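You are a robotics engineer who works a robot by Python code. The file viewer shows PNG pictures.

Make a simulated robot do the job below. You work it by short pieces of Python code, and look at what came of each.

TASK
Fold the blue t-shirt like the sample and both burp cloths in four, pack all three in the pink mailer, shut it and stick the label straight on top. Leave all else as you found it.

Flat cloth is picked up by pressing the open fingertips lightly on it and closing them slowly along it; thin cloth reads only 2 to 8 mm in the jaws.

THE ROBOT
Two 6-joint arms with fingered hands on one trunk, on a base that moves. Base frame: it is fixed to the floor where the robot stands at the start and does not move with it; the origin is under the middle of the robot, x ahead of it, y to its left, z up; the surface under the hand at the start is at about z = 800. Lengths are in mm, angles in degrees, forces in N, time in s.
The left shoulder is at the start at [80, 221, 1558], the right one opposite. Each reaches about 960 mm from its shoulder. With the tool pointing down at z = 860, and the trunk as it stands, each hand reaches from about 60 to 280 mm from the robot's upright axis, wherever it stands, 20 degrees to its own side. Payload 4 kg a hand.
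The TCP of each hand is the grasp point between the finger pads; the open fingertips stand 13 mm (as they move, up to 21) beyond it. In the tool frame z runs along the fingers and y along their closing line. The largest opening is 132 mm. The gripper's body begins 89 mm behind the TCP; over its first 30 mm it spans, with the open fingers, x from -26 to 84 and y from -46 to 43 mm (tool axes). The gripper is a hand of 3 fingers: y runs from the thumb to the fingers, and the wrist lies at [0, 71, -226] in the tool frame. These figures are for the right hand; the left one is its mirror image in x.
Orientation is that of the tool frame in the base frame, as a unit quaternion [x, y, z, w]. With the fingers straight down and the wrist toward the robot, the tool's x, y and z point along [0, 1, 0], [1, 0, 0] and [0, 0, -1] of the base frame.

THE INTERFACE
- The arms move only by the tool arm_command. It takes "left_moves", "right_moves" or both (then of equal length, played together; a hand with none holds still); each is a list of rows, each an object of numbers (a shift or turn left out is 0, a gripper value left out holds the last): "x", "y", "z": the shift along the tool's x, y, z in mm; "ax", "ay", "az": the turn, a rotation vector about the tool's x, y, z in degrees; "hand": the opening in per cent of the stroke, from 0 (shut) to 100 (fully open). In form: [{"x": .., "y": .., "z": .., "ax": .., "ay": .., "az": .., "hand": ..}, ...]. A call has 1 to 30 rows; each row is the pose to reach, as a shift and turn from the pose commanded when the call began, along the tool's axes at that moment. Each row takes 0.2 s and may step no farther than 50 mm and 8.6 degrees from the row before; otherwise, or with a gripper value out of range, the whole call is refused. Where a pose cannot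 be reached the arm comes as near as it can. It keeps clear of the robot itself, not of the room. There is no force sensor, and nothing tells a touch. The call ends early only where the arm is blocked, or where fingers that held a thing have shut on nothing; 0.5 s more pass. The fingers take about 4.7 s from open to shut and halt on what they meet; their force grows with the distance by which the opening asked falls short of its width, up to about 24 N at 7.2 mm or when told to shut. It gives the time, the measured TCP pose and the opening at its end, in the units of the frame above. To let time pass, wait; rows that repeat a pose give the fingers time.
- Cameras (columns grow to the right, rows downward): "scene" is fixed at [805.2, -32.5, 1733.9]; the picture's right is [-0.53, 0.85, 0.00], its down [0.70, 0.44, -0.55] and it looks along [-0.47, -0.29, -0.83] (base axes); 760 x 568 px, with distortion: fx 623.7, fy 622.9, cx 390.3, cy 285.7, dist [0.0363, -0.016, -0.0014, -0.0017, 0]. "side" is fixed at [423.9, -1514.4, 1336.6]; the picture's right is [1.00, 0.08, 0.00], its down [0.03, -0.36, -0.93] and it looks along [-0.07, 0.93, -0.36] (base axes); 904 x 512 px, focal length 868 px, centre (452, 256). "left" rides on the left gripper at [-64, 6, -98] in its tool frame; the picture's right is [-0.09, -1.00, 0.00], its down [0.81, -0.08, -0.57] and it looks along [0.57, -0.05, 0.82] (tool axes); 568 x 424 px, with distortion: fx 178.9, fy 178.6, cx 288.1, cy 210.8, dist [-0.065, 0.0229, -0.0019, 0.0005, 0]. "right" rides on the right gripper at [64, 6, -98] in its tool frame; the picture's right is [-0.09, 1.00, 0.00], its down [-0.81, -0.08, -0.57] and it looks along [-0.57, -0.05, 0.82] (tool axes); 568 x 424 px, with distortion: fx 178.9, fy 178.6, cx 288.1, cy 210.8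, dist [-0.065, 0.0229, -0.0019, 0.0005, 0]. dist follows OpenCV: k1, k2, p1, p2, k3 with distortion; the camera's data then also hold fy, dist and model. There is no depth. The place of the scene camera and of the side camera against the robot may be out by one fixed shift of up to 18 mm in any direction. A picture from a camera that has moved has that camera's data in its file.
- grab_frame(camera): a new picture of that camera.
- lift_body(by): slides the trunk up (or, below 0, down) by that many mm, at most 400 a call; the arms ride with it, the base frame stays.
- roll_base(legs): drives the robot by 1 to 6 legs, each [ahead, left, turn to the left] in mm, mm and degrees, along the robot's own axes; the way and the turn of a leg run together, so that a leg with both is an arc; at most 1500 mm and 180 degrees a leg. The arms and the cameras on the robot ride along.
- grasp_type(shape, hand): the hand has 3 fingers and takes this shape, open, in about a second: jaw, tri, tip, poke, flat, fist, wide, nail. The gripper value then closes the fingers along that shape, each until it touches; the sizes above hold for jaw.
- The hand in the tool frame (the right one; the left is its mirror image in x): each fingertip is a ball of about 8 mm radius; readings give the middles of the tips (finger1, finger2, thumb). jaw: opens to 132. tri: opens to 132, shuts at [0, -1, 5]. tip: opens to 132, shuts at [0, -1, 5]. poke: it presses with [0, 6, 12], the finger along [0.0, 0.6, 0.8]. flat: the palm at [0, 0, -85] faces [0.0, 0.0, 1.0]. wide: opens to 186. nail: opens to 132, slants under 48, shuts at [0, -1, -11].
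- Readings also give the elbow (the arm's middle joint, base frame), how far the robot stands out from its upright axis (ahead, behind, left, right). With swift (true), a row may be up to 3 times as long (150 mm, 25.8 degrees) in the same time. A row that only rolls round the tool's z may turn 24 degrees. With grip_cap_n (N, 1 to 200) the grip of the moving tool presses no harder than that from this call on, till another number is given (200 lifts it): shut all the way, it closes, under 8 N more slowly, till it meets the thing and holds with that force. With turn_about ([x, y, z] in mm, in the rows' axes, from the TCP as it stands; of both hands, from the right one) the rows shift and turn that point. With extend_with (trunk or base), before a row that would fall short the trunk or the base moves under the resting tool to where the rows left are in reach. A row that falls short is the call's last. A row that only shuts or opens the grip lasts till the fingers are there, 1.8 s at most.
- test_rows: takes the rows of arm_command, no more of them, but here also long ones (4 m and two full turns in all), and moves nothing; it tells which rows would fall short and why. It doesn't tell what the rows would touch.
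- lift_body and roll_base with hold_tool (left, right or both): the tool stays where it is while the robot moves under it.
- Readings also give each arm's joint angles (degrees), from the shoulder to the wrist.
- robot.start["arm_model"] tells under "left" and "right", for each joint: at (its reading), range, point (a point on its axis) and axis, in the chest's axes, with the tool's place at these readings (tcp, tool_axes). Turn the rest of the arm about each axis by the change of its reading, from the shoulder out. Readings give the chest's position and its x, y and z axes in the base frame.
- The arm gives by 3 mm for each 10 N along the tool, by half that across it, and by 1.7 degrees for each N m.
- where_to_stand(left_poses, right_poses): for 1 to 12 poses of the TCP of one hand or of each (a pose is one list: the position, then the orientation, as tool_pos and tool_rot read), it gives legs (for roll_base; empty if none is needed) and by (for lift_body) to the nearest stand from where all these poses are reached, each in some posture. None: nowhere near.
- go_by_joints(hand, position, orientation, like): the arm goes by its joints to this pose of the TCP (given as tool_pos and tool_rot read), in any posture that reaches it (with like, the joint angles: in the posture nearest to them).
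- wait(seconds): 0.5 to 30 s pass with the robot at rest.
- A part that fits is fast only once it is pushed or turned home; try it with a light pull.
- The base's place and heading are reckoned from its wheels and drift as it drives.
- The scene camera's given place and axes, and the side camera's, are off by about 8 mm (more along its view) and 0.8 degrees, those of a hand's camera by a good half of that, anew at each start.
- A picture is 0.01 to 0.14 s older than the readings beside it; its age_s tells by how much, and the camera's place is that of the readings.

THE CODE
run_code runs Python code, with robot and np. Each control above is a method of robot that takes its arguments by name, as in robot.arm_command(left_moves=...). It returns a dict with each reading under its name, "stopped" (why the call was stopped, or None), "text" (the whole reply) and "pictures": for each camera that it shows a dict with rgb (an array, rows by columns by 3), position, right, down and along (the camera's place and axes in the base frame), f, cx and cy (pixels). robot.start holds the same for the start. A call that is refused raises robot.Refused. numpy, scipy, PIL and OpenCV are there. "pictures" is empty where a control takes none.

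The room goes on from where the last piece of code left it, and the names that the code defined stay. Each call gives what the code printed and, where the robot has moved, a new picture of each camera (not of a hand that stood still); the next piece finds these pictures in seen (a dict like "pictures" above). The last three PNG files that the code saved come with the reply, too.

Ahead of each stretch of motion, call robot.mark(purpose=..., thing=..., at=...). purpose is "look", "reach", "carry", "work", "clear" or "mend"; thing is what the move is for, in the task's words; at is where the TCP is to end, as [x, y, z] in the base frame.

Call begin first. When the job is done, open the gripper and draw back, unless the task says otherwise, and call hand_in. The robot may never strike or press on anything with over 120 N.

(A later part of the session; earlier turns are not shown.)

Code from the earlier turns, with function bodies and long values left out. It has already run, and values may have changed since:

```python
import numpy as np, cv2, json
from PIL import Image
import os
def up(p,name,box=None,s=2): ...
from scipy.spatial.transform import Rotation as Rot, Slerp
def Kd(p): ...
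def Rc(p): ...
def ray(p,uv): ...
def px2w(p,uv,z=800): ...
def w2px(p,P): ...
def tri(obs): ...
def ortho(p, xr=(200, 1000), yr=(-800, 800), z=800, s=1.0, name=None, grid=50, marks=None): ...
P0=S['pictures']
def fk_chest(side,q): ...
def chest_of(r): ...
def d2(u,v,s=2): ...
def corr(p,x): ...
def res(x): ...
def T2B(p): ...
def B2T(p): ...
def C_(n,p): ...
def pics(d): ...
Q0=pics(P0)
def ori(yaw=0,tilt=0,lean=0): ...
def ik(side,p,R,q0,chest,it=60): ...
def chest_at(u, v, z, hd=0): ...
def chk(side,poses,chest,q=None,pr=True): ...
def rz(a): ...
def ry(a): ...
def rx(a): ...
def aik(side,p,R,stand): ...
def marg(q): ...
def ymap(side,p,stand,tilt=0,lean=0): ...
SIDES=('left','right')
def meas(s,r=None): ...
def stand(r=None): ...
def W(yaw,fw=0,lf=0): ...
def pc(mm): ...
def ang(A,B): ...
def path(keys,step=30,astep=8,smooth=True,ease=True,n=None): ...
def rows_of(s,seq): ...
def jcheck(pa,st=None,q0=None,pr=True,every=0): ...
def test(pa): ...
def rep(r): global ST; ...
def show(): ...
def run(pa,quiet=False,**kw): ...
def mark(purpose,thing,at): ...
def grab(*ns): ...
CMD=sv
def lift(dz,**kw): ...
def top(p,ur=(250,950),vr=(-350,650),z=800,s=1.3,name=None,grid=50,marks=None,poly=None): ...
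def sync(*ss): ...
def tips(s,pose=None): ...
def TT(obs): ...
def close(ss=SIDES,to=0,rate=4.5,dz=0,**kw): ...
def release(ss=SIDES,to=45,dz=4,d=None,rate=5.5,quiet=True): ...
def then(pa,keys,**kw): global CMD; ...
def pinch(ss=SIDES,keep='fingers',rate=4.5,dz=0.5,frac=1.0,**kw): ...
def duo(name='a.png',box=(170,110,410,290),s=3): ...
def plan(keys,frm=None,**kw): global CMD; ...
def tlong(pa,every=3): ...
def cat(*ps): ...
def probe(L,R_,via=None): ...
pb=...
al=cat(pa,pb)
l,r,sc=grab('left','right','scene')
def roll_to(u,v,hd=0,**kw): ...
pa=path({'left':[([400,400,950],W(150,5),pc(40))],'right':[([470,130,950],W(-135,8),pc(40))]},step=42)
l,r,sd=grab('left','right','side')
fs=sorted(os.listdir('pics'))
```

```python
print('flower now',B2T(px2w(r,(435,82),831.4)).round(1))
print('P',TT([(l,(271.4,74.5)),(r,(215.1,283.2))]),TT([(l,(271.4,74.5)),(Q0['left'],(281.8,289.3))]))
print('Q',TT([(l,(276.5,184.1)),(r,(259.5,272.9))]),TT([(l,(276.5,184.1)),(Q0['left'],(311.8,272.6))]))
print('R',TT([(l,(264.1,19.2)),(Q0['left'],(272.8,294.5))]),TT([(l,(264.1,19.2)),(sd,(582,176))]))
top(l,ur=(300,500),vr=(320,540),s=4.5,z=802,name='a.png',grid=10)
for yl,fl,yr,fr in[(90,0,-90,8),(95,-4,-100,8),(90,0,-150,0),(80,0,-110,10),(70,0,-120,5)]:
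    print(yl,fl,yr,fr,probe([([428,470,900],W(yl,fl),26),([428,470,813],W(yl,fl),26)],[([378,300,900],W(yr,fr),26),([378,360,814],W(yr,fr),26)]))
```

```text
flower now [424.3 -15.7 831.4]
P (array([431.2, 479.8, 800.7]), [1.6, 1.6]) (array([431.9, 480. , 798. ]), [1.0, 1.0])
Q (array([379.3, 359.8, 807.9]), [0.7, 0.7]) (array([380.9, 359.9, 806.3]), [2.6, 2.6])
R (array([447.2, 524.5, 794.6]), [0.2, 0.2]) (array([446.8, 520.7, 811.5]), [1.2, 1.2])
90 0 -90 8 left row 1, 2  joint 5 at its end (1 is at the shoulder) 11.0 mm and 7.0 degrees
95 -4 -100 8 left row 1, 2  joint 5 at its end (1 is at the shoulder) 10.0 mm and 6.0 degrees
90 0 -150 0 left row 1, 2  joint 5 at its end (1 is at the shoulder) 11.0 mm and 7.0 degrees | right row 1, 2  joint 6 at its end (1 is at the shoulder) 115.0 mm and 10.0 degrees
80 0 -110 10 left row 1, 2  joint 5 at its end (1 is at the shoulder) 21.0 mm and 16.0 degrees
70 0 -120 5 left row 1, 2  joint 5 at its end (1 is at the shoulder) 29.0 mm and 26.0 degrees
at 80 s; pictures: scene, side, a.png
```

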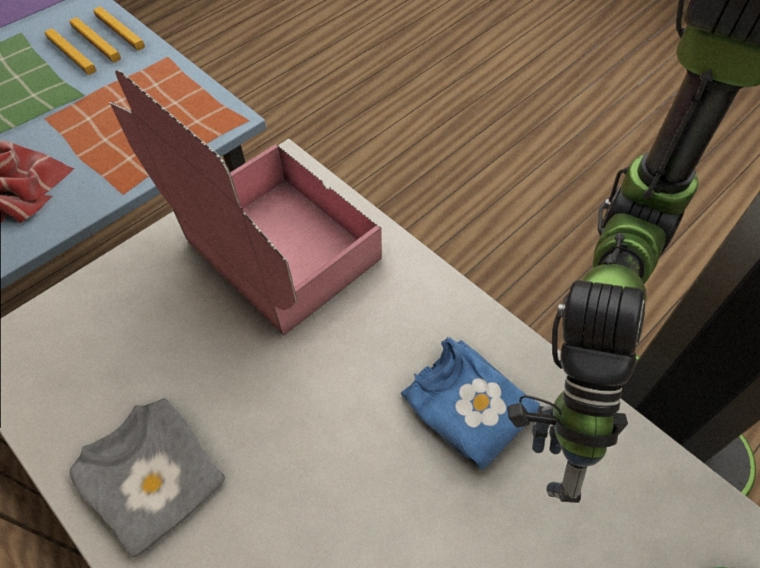

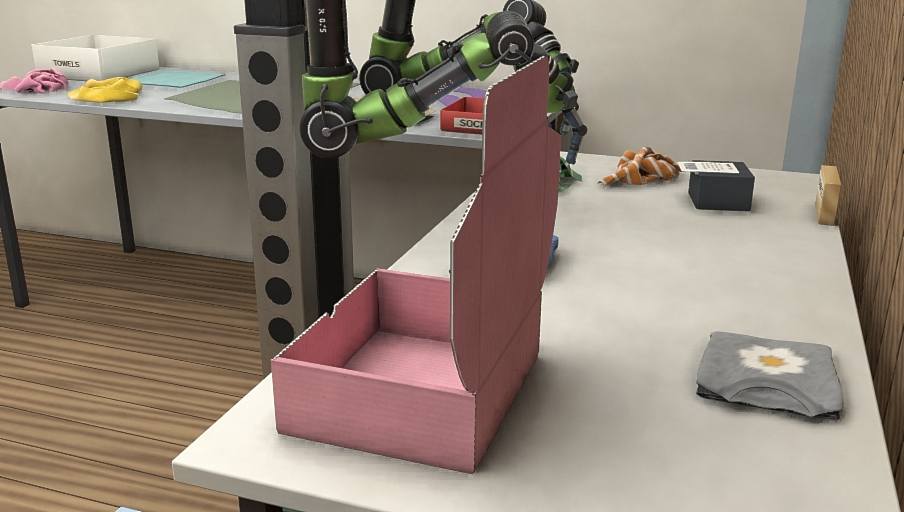

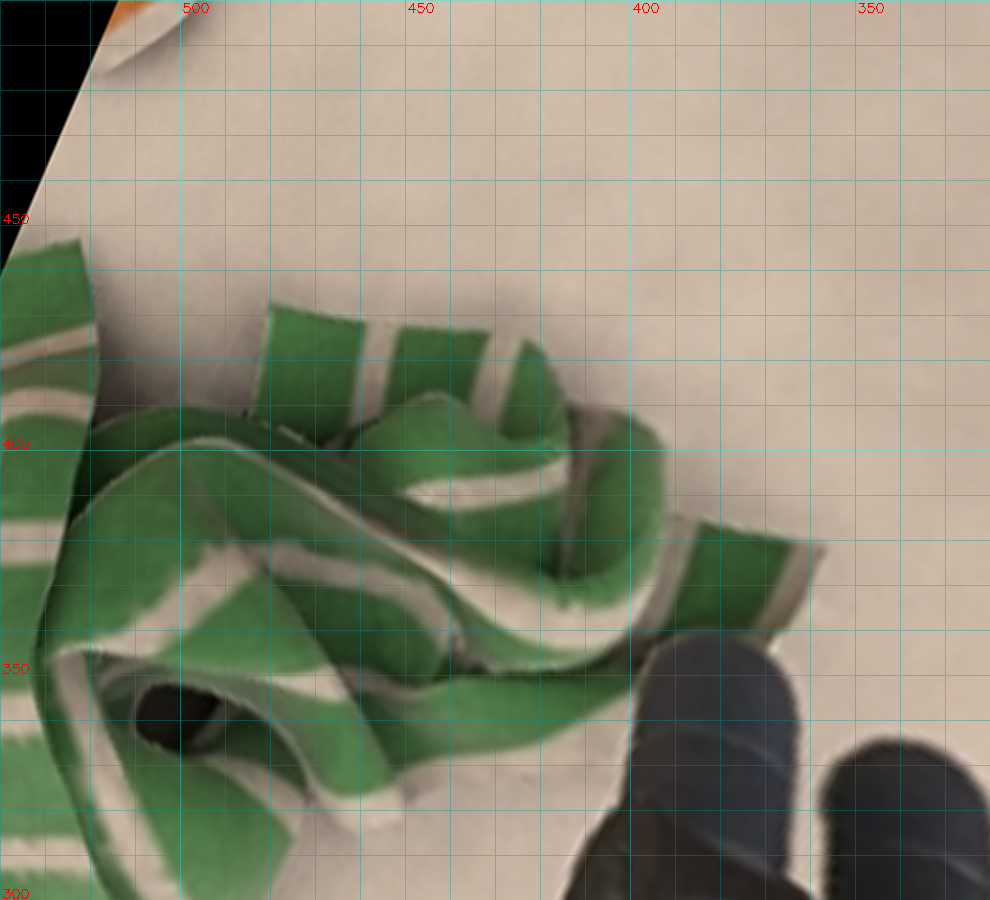

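```python
def jq(s,p,R,st):
    so,m=aik(s,p,R,st)
    return (so[0].round(0),round(m)) if so else ('far',round(m))
st=stand()
for z in (1450,1490,1530):
    s2=(st[0],st[1],z,st[3]); print(z)
    for s,p,R in[('left',(426,470,813),W(92,3)),('left',(426,470,880),W(105,8)),('right',(372,360,814),W(-90,4)),('left',(620,380,1130),W(130,25)),('right',(620,100,1130),W(-130,25)),('left',(700,300,820),W(135,10)),('right',(700,0,820),W(-135,10))]:
        print('  ',s,p,jq(s,p,R,s2))
```

```text
1450
   left (426, 470, 813) (array([ 18.,  -8.,  98.,  40., -99.,  76.]), 193)
   left (426, 470, 880) (array([ 20., -13., 113.,  43., -95.,  88.]), 263)
   right (372, 360, 814) (array([-48.,   1.,  89.,  27., -59., 130.]), 155)
   left (620, 380, 1130) (array([ -1.,  13., 123.,  29., -84., 134.]), 312)
   right (620, 100, 1130) (array([ -7.,  13., 123.,  24., -82., 139.]), 311)
   left (700, 300, 820) (array([-10.,  24.,  57.,  32., -42., 126.]), 54)
   right (700, 0, 820) (array([  5.,  23.,  59.,  40., -51., 110.]), 59)
1490
   left (426, 470, 813) (array([ 18.,  -7.,  90.,  39., -93.,  72.]), 161)
   left (426, 470, 880) (array([ 20., -13., 107.,  43., -90.,  84.]), 232)
   right (372, 360, 814) (array([-48.,   2.,  81.,  29., -53., 126.]), 125)
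   left (620, 380, 1130) (array([ -1.,   9., 120.,  30., -78., 131.]), 297)
   right (620, 100, 1130) (array([ -7.,   9., 120.,  24., -75., 136.]), 296)
   left (700, 300, 820) (array([-10.,  28.,  44.,  38., -34., 117.]), 28)
   right (700, 0, 820) (array([  5.,  26.,  47.,  46., -45., 102.]), 33)
1530
   left (426, 470, 813) (array([ 18.,  -5.,  82.,  39., -88.,  67.]), 128)
   left (426, 470, 880) (array([ 20., -12., 100.,  43., -85.,  79.]), 199)
   right (372, 360, 814) (array([-48.,   4.,  71.,  32., -47., 121.]), 94)
   left (620, 380, 1130) (array([ -1.,   6., 117.,  31., -72., 128.]), 279)
   right (620, 100, 1130) (array([ -7.,   6., 116.,  25., -69., 133.]), 278)
   left (700, 300, 820) ('far', 1)
   right (700, 0, 820) (array([  5.,  33.,  27.,  58., -37.,  86.]), 6)
at 80 s; pictures: none, as the robot has not moved
```

```python
mark('reach','green burp cloth',[425,471,811])
lift(70,hold_tool='both')
RL=W(82,2,0); RR=W(-95,2,0)
pa=path({'left':[([418,455,905],W(105,6),pc(30)),([425,471,858],RL,pc(27))],'right':[([395,300,905],W(-110,6),pc(30)),([364,364,858],RR,pc(27))]},step=40)
pb=plan({'left':[([425,471,811],)],'right':[([364,364,811],)]},pa,step=18)
jcheck(cat(pa,pb)); tlong(cat(pa,pb),2)
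```

```text
t 81.9 stopped None stand [1.670e+01 2.163e+02 1.458e+03 2.000e-01]
left [401.6 400.2 948.2] err [ 1.6  0.2 -1.8] 0.3deg w 38.8 [[-11.7, 27.3, 5.4], [11.3, 27.1, 5.3], [-0.2, -29.0, 3.9]] [ -0. -24. 132.  20. -68. 148.]
right [470.4 128.5 949.1] err [ 0.4 -1.5 -0.9] 0.3deg w 37.2 [[11.7, 27.1, 6.1], [-12.2, 27.0, 6.0], [0.5, -28.9, 4.2]] [-16. -11. 121.  18. -68. 149.]
left 14 rows; reach margin 176 joint margin 6 (row 9) max jump 11 end [  17.   -5.   94.   37. -104.   68.]
right 14 rows; reach margin 147 joint margin 20 (row 3) max jump 6 end [-50.   1.  87.  25. -56. 136.]
[1, 3, 5, 7, 9, 11, 13] every row is in reach
at 82 s; pictures: scene, side
```

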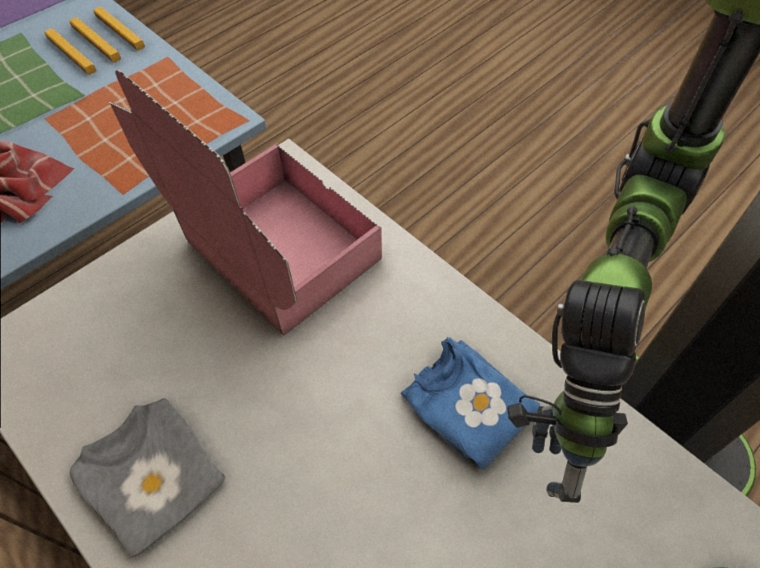

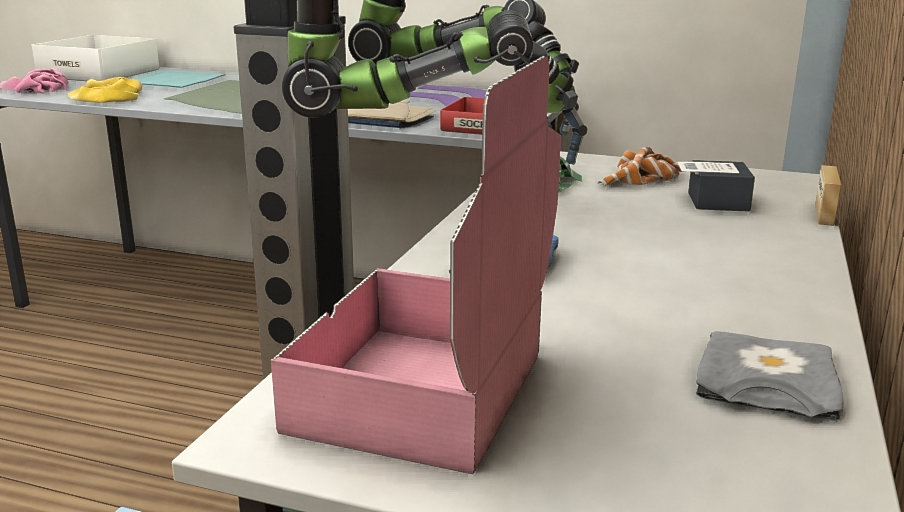

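```python
run(pa)
l,r=grab('left','right'); mk=tips('left')+tips('right')
top(l,ur=(310,480),vr=(320,540),s=4,z=802,name='a.png',marks=mk); top(r,ur=(310,480),vr=(320,540),s=4,z=804,name='b.png',marks=mk)
def side_by(*ns,out='a.png'):
    ims=[np.array(Image.open(n).convert('RGB')) for n in ns]; h=max(i.shape[0] for i in ims)
    for n in ns: os.remove(n)
    Image.fromarray(np.hstack([np.pad(i,((0,h-i.shape[0]),(0,4),(0,0))) for i in ims])).save(out)
side_by('a.png','b.png')
```

```text
t 85.1 stopped None stand [1.6700e+01 2.1630e+02 1.4579e+03 2.0000e-01]
left [427.2 470.7 856.4] err [ 2.2 -0.3 -1.6] 0.4deg w 28.8 [[-11.3, 22.0, 5.7], [12.7, 21.9, 5.4], [-0.2, -22.4, 4.4]] [  17.   -6.  102.   39. -110.   73.]
right [365.5 362.1 857. ] err [ 1.5 -1.9 -1. ] 0.3deg w 29.4 [[12.4, 22.2, 5.0], [-11.3, 21.4, 5.5], [0.0, -22.5, 4.2]] [-50.   1.  96.  23. -63. 140.]
at 85 s; pictures: scene, right, left, side, a.png
```

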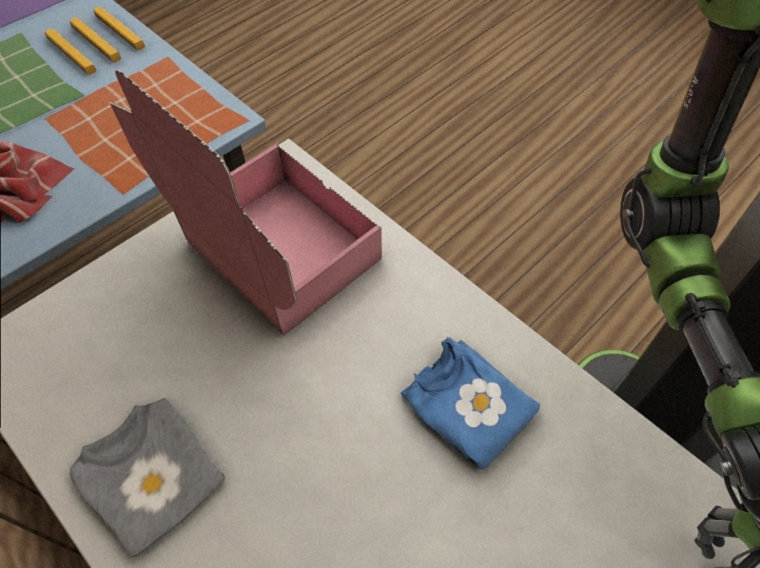

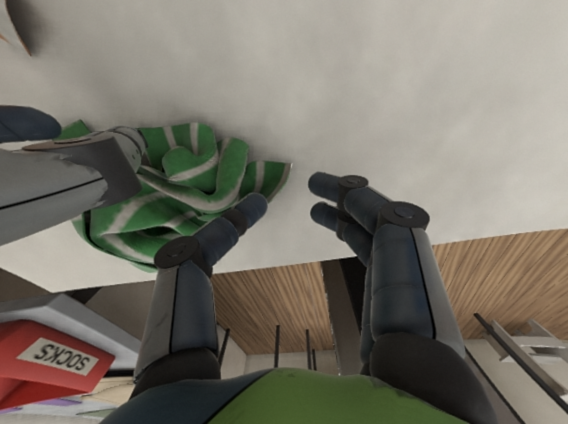

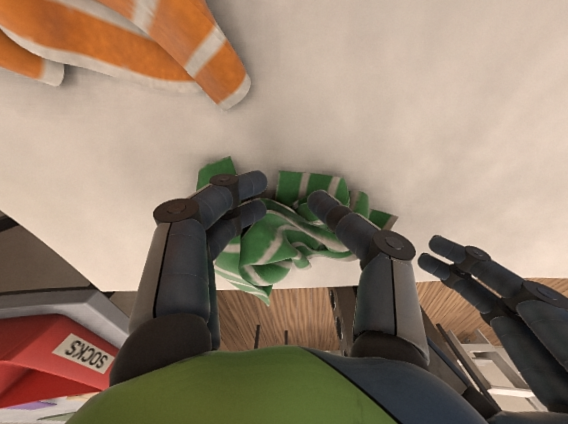

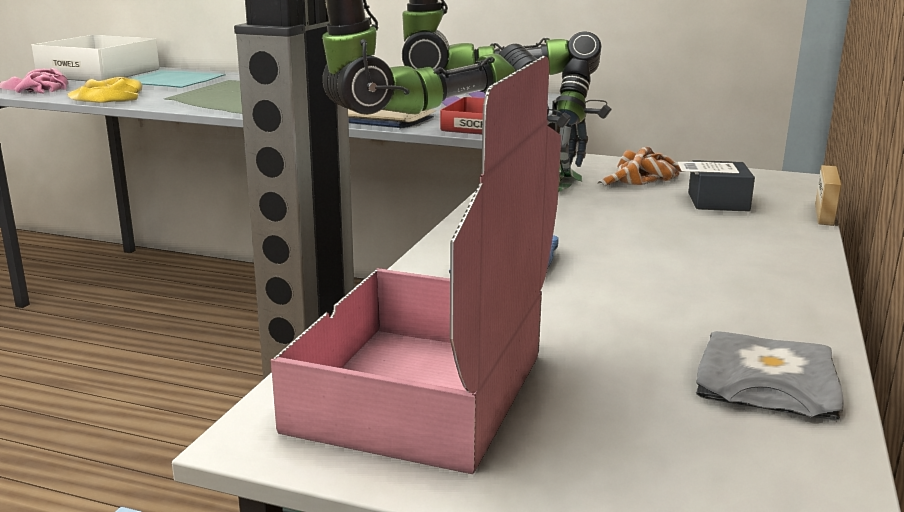

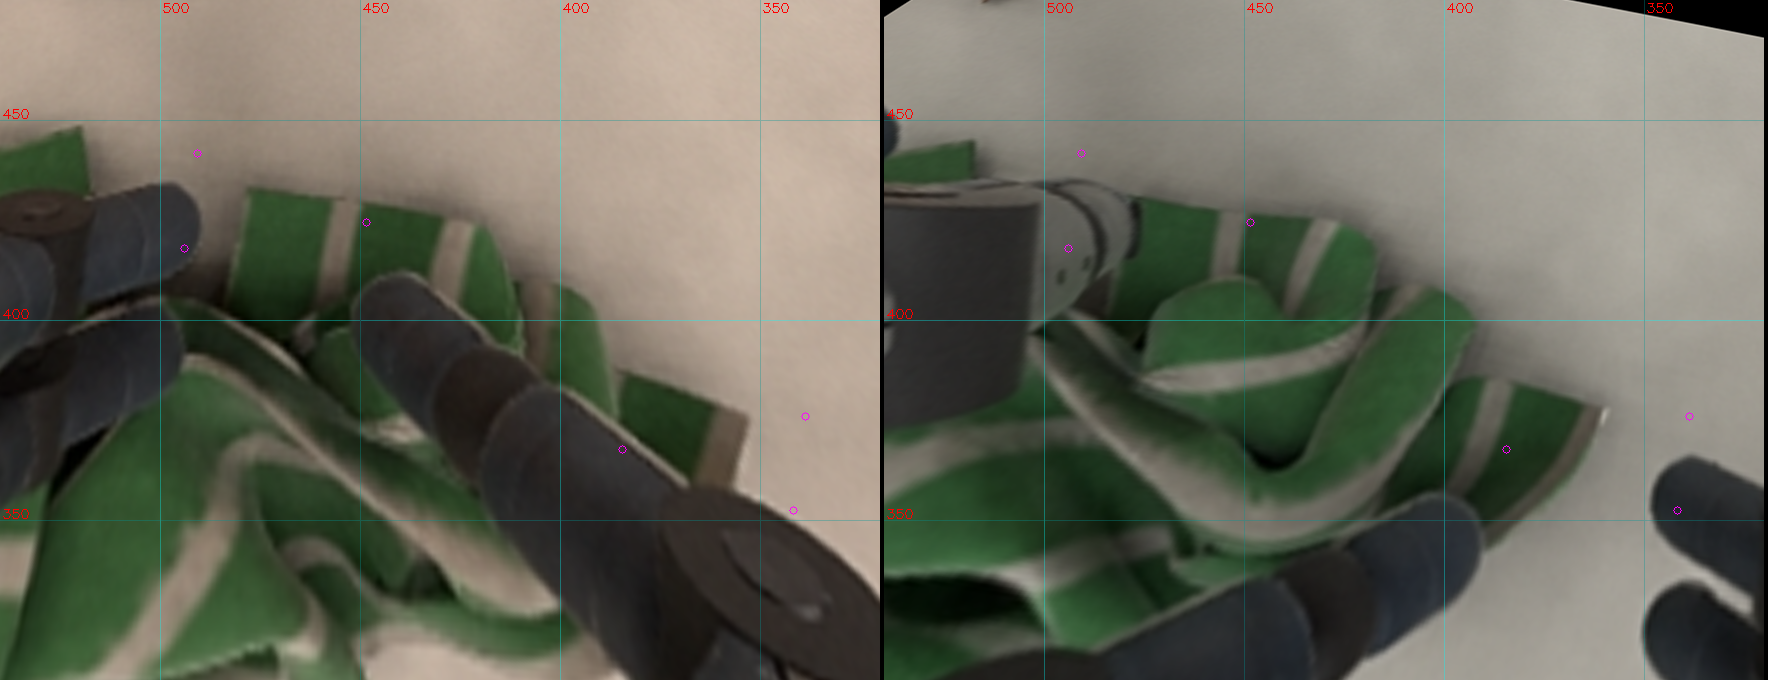

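```python
run(path({'left':[([422.5,471,824],),([422.5,471,811],)],'right':[([365,368,824],),([365,368,811],)]},step=18))
mark('work','green burp cloth',[600,380,1130])
pinch(keep=None,rate=4)
l,r=grab('left','right'); duo(box=(170,110,410,290))
```

```text
t 86.3 stopped None stand [1.6700e+01 2.1630e+02 1.4584e+03 2.0000e-01]
left [425.4 470.  814.5] err [ 2.9 -1.   3.5] 0.3deg w 29.4 [[-11.3, 22.0, 5.7], [12.7, 21.9, 5.4], [-0.2, -22.4, 4.4]] [  17.   -5.   95.   38. -104.   68.]
right [366.7 367.2 814.5] err [ 1.7 -0.8  3.5] 0.4deg w 29.8 [[12.4, 22.2, 5.0], [-11.3, 21.4, 5.5], [0.0, -22.5, 4.2]] [-50.   2.  87.  25. -56. 136.]
t 89.8 stopped None stand [1.6800e+01 2.1630e+02 1.4579e+03 2.0000e-01]
left [425.5 470.3 811.5] err [ 3.  -0.7  0. ] 0.3deg w 3.4 [[-11.5, 3.1, 1.8], [12.4, 2.9, 2.6], [0.1, -1.3, -1.2]] [  17.   -5.   94.   37. -104.   68.]
right [366.9 366.1 811.8] err [ 1.9 -1.9  0.3] 0.3deg w 7.1 [[11.5, 4.6, 1.8], [-11.6, 5.2, 1.5], [-0.2, -3.5, -0.9]] [-50.   2.  87.  25. -56. 136.]
at 90 s; pictures: scene, right, left, side, a.png
```

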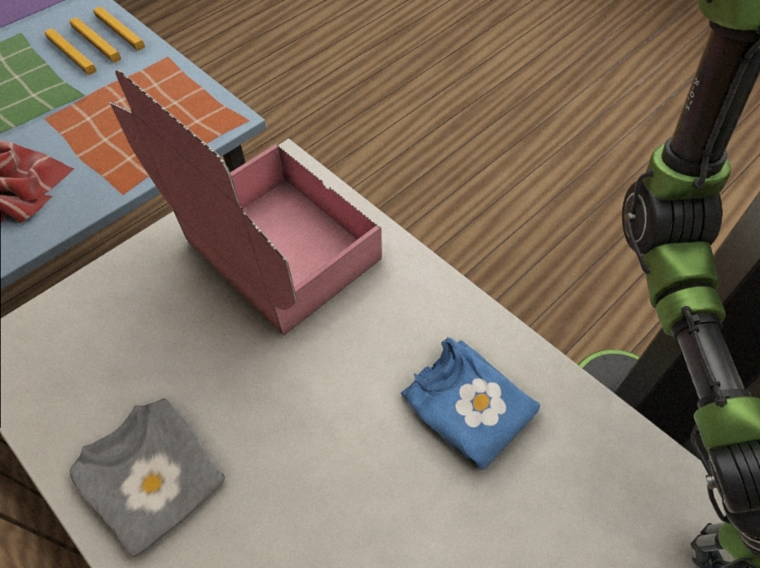

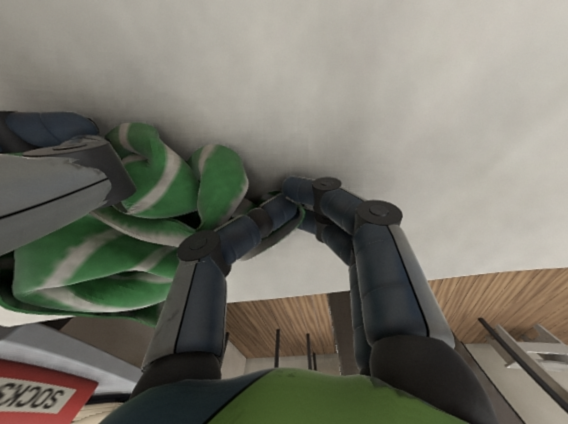

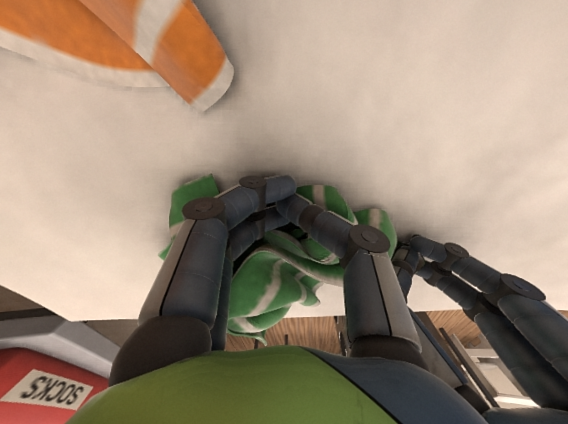

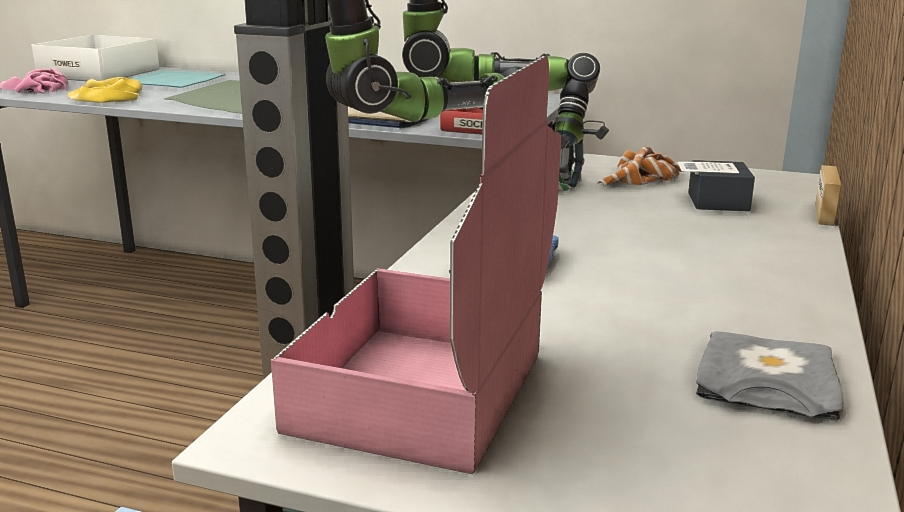

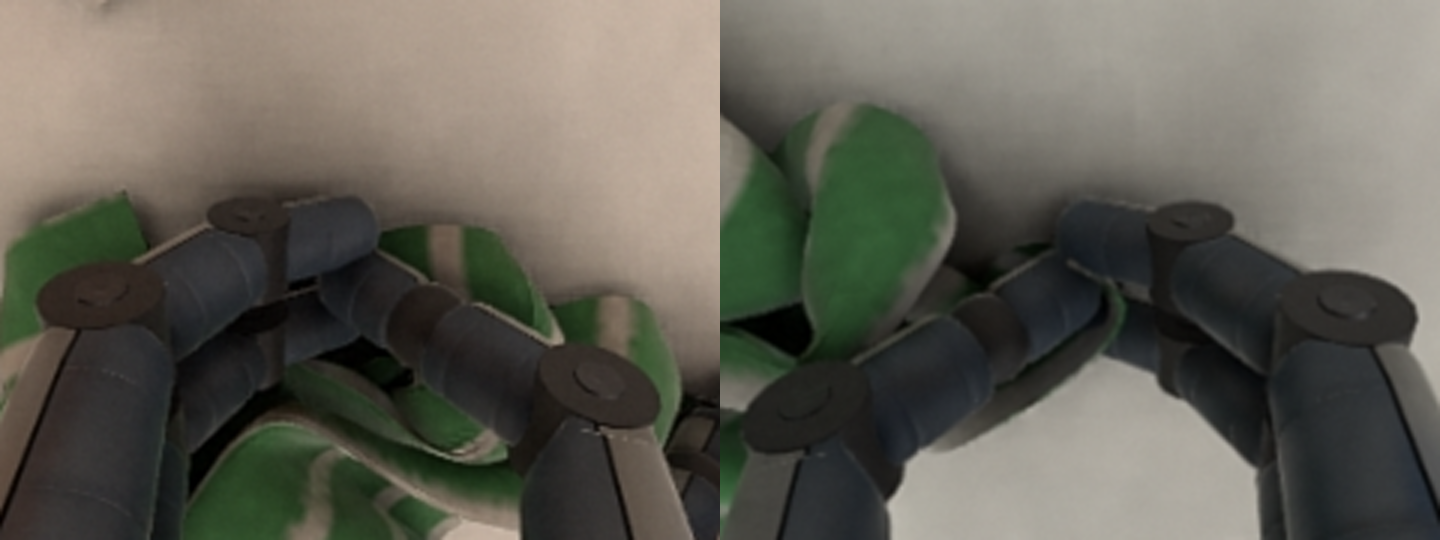

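```python
run(path({'left':[([430,468,850],W(90,5))],'right':[([365,355,845],W(-97,4))]},step=18))
l,r=grab('left','right'); duo(box=(150,90,430,300),s=2.6)
```

```text
STOPPED time: 91.3
left_tool_pos: [533.2, 347.7, 848.6]
left_tool_rot: [0.125, 0.991, -0.006, 0.044]
left_gripper_width: 0.0
left_shape: jaw
left_fingertips: [[-11.7, 5.5, 4.9], [11.9, 4.0, 5.0], [-0.4, -3.7, 2.4]]
left_joint angles: [17.4, -8.1, 0.0, 103.3, 40.2, -101.5, 76.2]
left_elbow: [186.0, 399.0, 1081.0]
right_tool_pos: [441.5, 253.3, 844.2]
right_tool_rot: [0.982, -0.184, 0.032, 0.003]
right_gripper_width: 7.1
right_shape: jaw
right_fingertips: [[11.5, 4.6, 1.8], [-11.6, 5.2, 1.5], [-0.2, -3.5, -0.9]]
right_joint angles: [-49.6, -1.0, 0.0, 95.2, 21.3, -59.1, 140.4]
right_elbow: [121.0, -10.0, 1082.0]
left joints allow a turn about the tool's z of: [20.0, -90.0]
right joints allow a turn abo
t 91.3 stopped stopped in row 4 (left hand): the held thing left the tool; the commanded pose is now the measured one stand [1.6700e+01 2.1630e+02 1.4579e+03 2.0000e-01]
left [432.4 467.1 848.6] err [0. 0. 0.] 0.0deg w 0.0 [[-11.7, 5.5, 4.9], [11.9, 4.0, 5.0], [-0.4, -3.7, 2.4]] [  17.   -8.  103.   40. -102.   76.]
right [366.5 353.2 844.2] err [0. 0. 0.] 0.0deg w 7.1 [[11.5, 4.6, 1.8], [-11.6, 5.2, 1.5], [-0.2, -3.5, -0.9]] [-50.  -1.  95.  21. -59. 140.]
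at 93 s; pictures: scene, right, left, side, a.png
```

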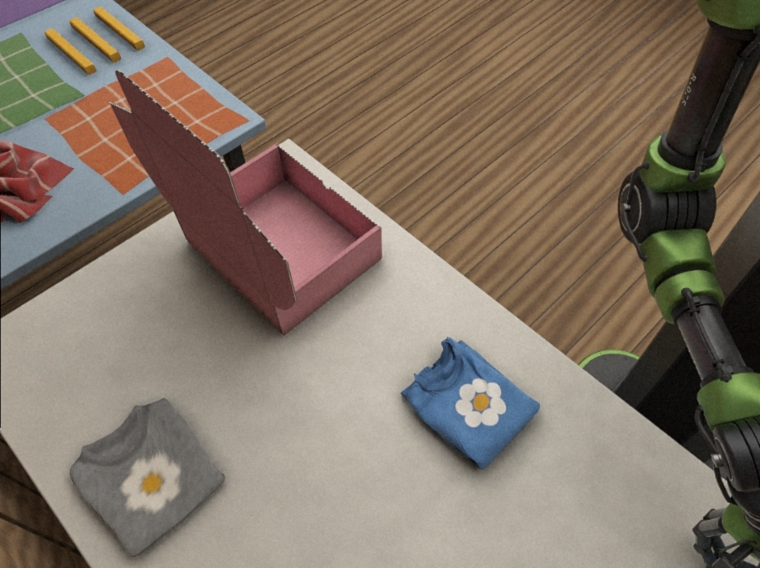

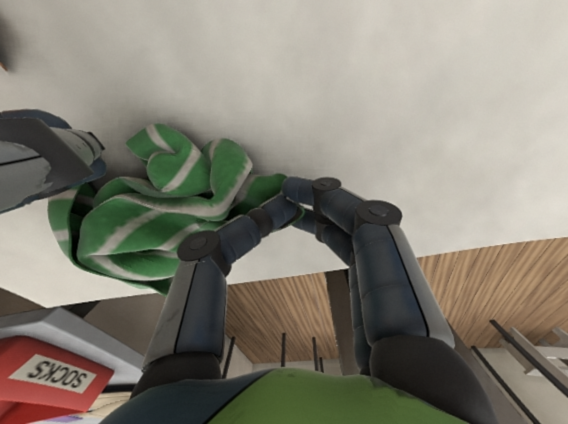

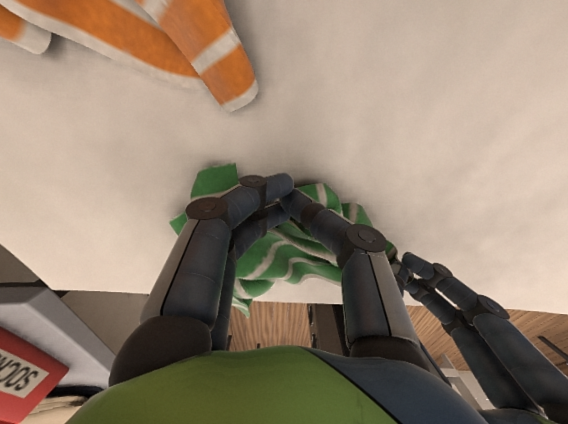

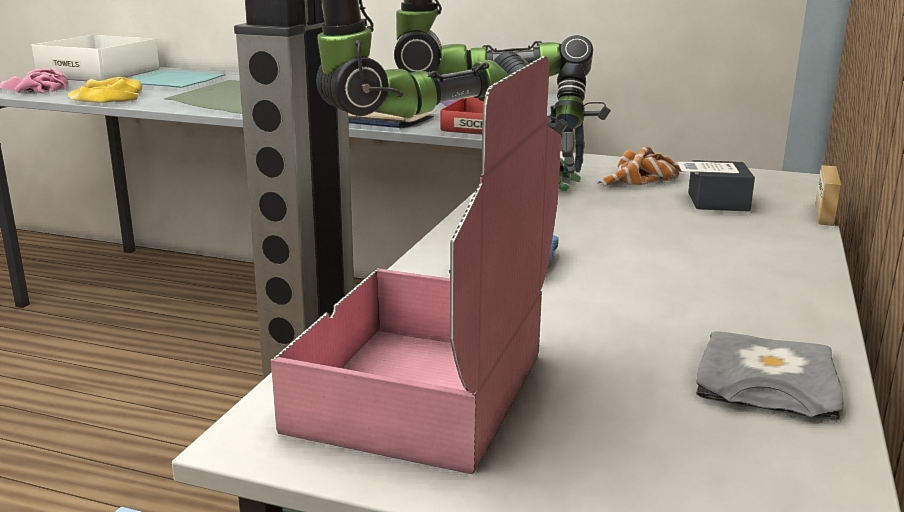

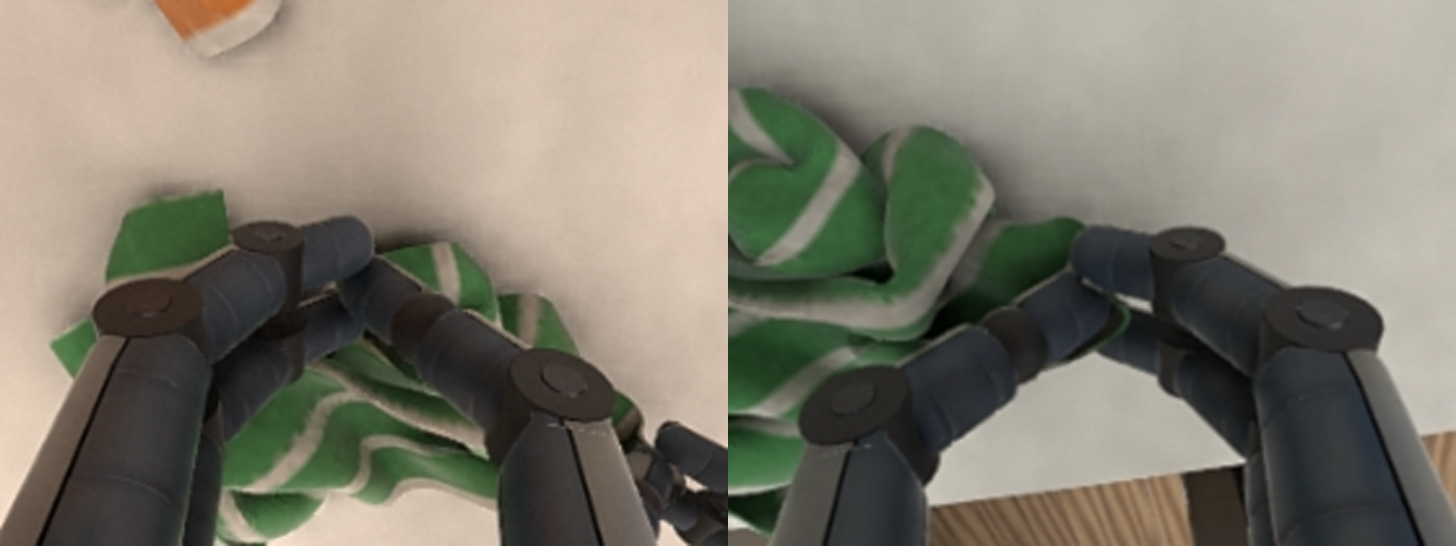

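```python
mark('mend','green burp cloth',[425,465,811])
run(path({'left':[([432,467,856],W(90,4),pc(36))]},n=6))
l,r=grab('left','right'); mk=tips('left')+tips('right')
top(l,ur=(310,480),vr=(320,560),s=3.6,z=803,name='a.png',marks=mk); top(r,ur=(310,480),vr=(320,560),s=3.6,z=803,name='b.png',marks=mk); side_by('a.png','b.png')
up(l,'b.png',box=(170,120,410,320),s=4)
```

```text
t 95.6 stopped None stand [1.6700e+01 2.1630e+02 1.4579e+03 2.0000e-01]
left [432.1 467.2 855.9] err [ 0.1  0.2 -0.1] 0.4deg w 34.7 [[-12.4, 25.1, 6.2], [12.2, 25.3, 5.2], [0.6, -27.3, 4.0]] [  17.   -8.  104.   40. -103.   78.]
right [366.5 353.3 844.2] err [-0.   0.1  0. ] 0.0deg w 7.1 [[11.5, 4.6, 1.8], [-11.6, 5.2, 1.5], [-0.2, -3.5, -0.9]] [-50.  -1.  95.  21. -59. 140.]
at 96 s; pictures: scene, left, side, a.png, b.png
```

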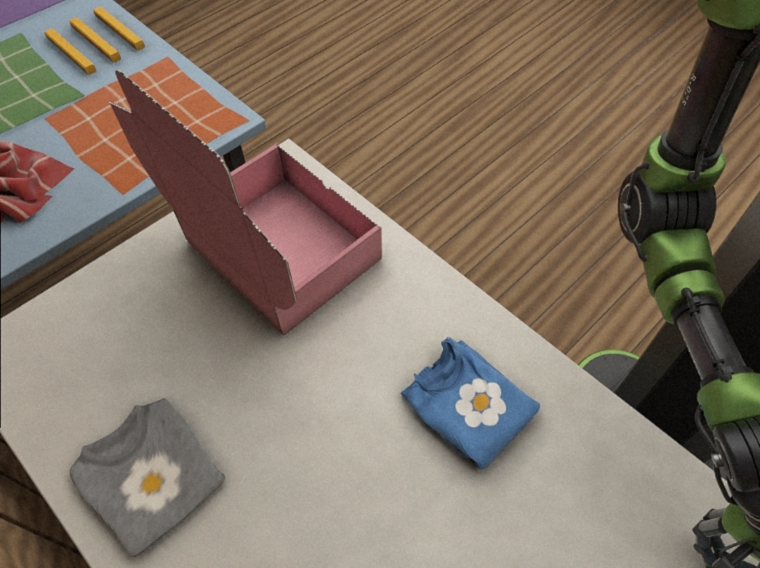

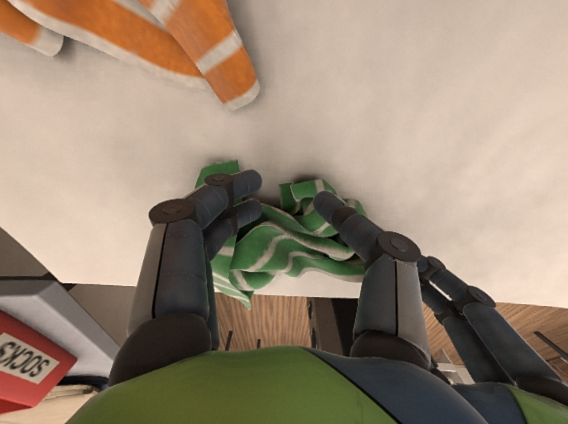

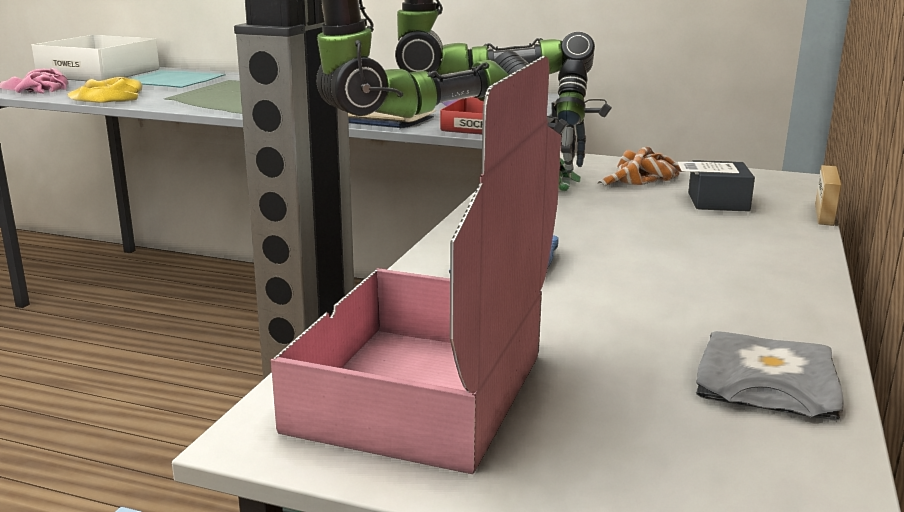

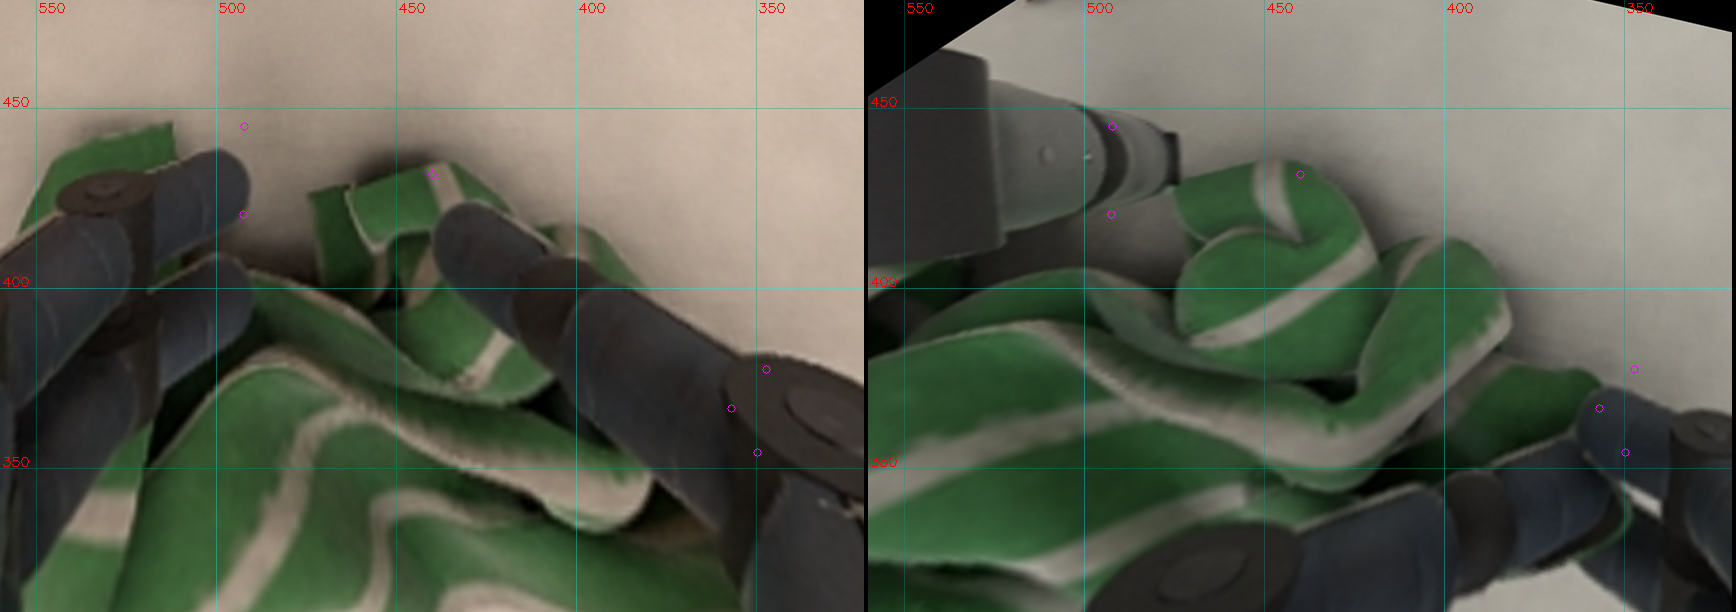

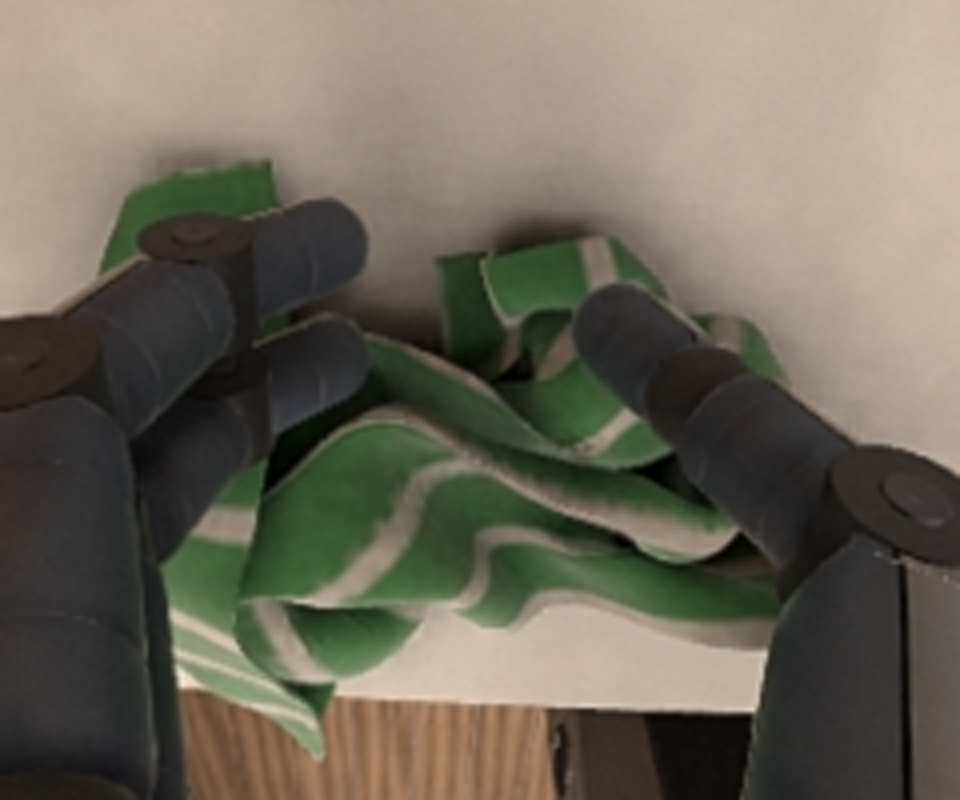

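```python
RL=W(85,1,3)
run(path({'left':[([421,461,830],RL,pc(32)),([421,461,810.5],)]},step=16))
pinch(('left',),keep=None,rate=4,dz=0)
l,r=grab('left','right'); up(l,'a.png',box=(190,130,390,290),s=4)
```

```text
t 97.2 stopped None stand [1.6700e+01 2.1630e+02 1.4581e+03 2.0000e-01]
left [421.2 459.9 816. ] err [ 0.2 -1.1  5.5] 0.6deg w 32.5 [[-12.1, 24.2, 6.9], [12.4, 23.6, 4.6], [0.5, -23.5, 3.5]] [  14.   -7.   97.   36. -101.   74.]
right [365.7 352.6 844.3] err [-0.8 -0.6  0.1] 0.2deg w 7.1 [[11.5, 4.6, 1.8], [-11.6, 5.2, 1.5], [-0.2, -3.5, -0.9]] [-50.  -1.  95.  21. -59. 140.]
t 100.6 stopped None stand [1.6700e+01 2.1630e+02 1.4579e+03 2.0000e-01]
left [421.2 460.8 812.5] err [ 0.2 -0.2  2. ] 0.3deg w 7.4 [[-12.5, 4.3, 2.1], [12.2, 8.1, 3.0], [0.7, -4.0, 0.0]] [  14.   -7.   97.   35. -101.   74.]
right [366.4 353.  844.3] err [-0.  -0.2  0.1] 0.0deg w 7.1 [[11.5, 4.6, 1.8], [-11.6, 5.2, 1.5], [-0.2, -3.5, -0.9]] [-50.  -1.  95.  21. -59. 140.]
at 101 s; pictures: scene, left, side, a.png
```

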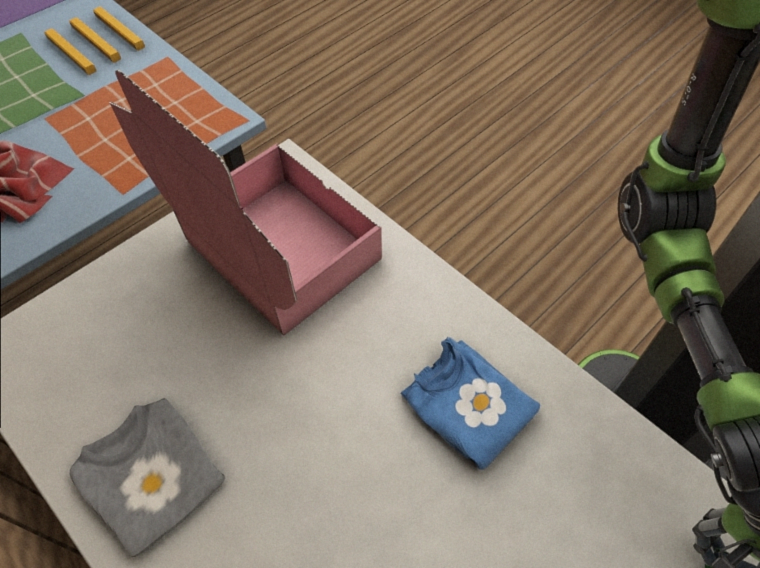

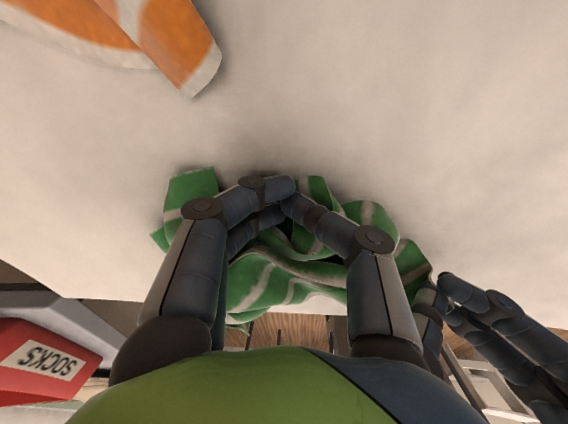

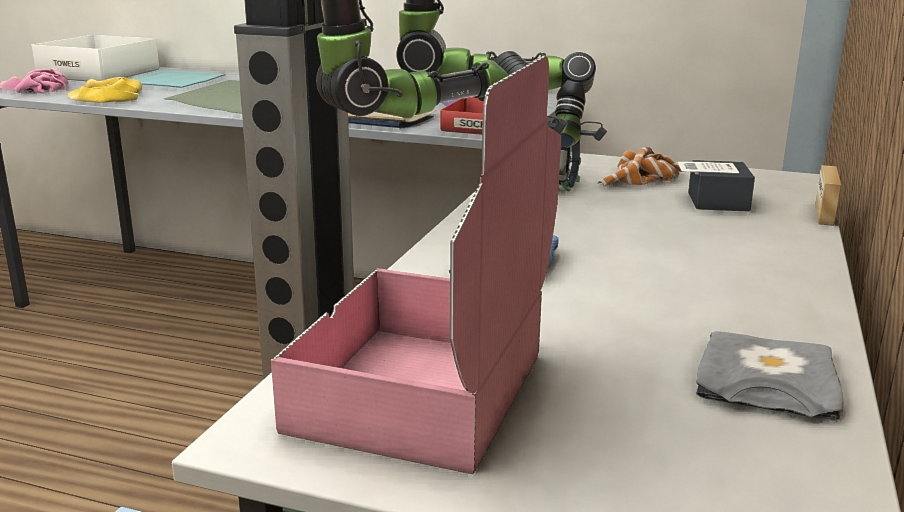

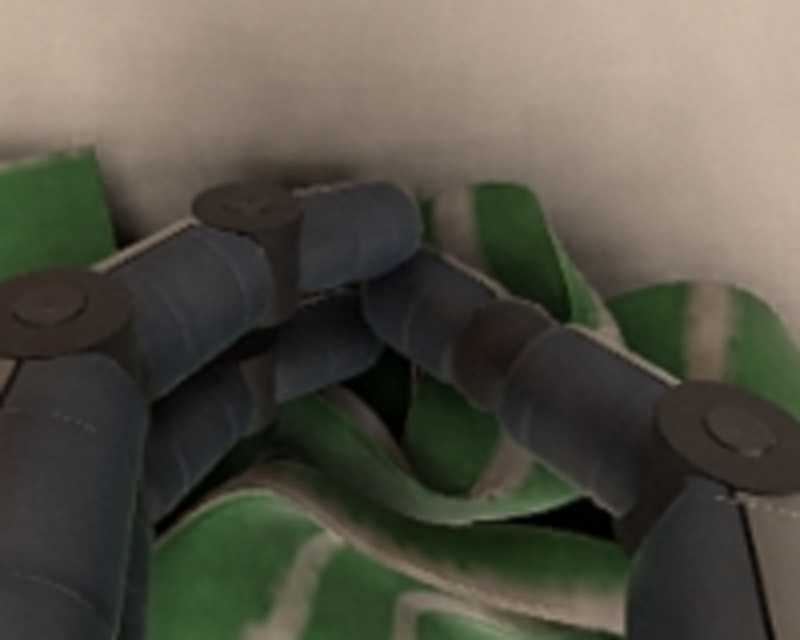

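```python
mark('work','green burp cloth',[600,380,1130])
run(path({'left':[([428,460,850],W(92,4,2)),([445,450,890],W(103,8,0))],'right':[([378,335,862],W(-100,6)),([410,305,890],W(-105,8))]},step=18))
l,r=grab('left','right'); duo(box=(130,90,450,330),s=2.4)
```

```text
t 102.6 stopped None stand [1.6700e+01 2.1630e+02 1.4579e+03 2.0000e-01]
left [444.5 449.4 890.2] err [-0.5 -0.6  0.2] 0.2deg w 5.0 [[-12.6, 3.1, 0.6], [11.8, 3.1, 2.0], [0.3, -1.7, -2.2]] [ 15. -11. 112.  42. -94.  91.]
right [410.1 304.2 890.3] err [ 0.1 -0.8  0.3] 0.1deg w 7.1 [[11.5, 4.6, 1.8], [-11.6, 5.2, 1.5], [-0.2, -3.5, -0.9]] [-42.  -4. 106.  18. -62. 142.]
at 103 s; pictures: scene, right, left, side, a.png
```

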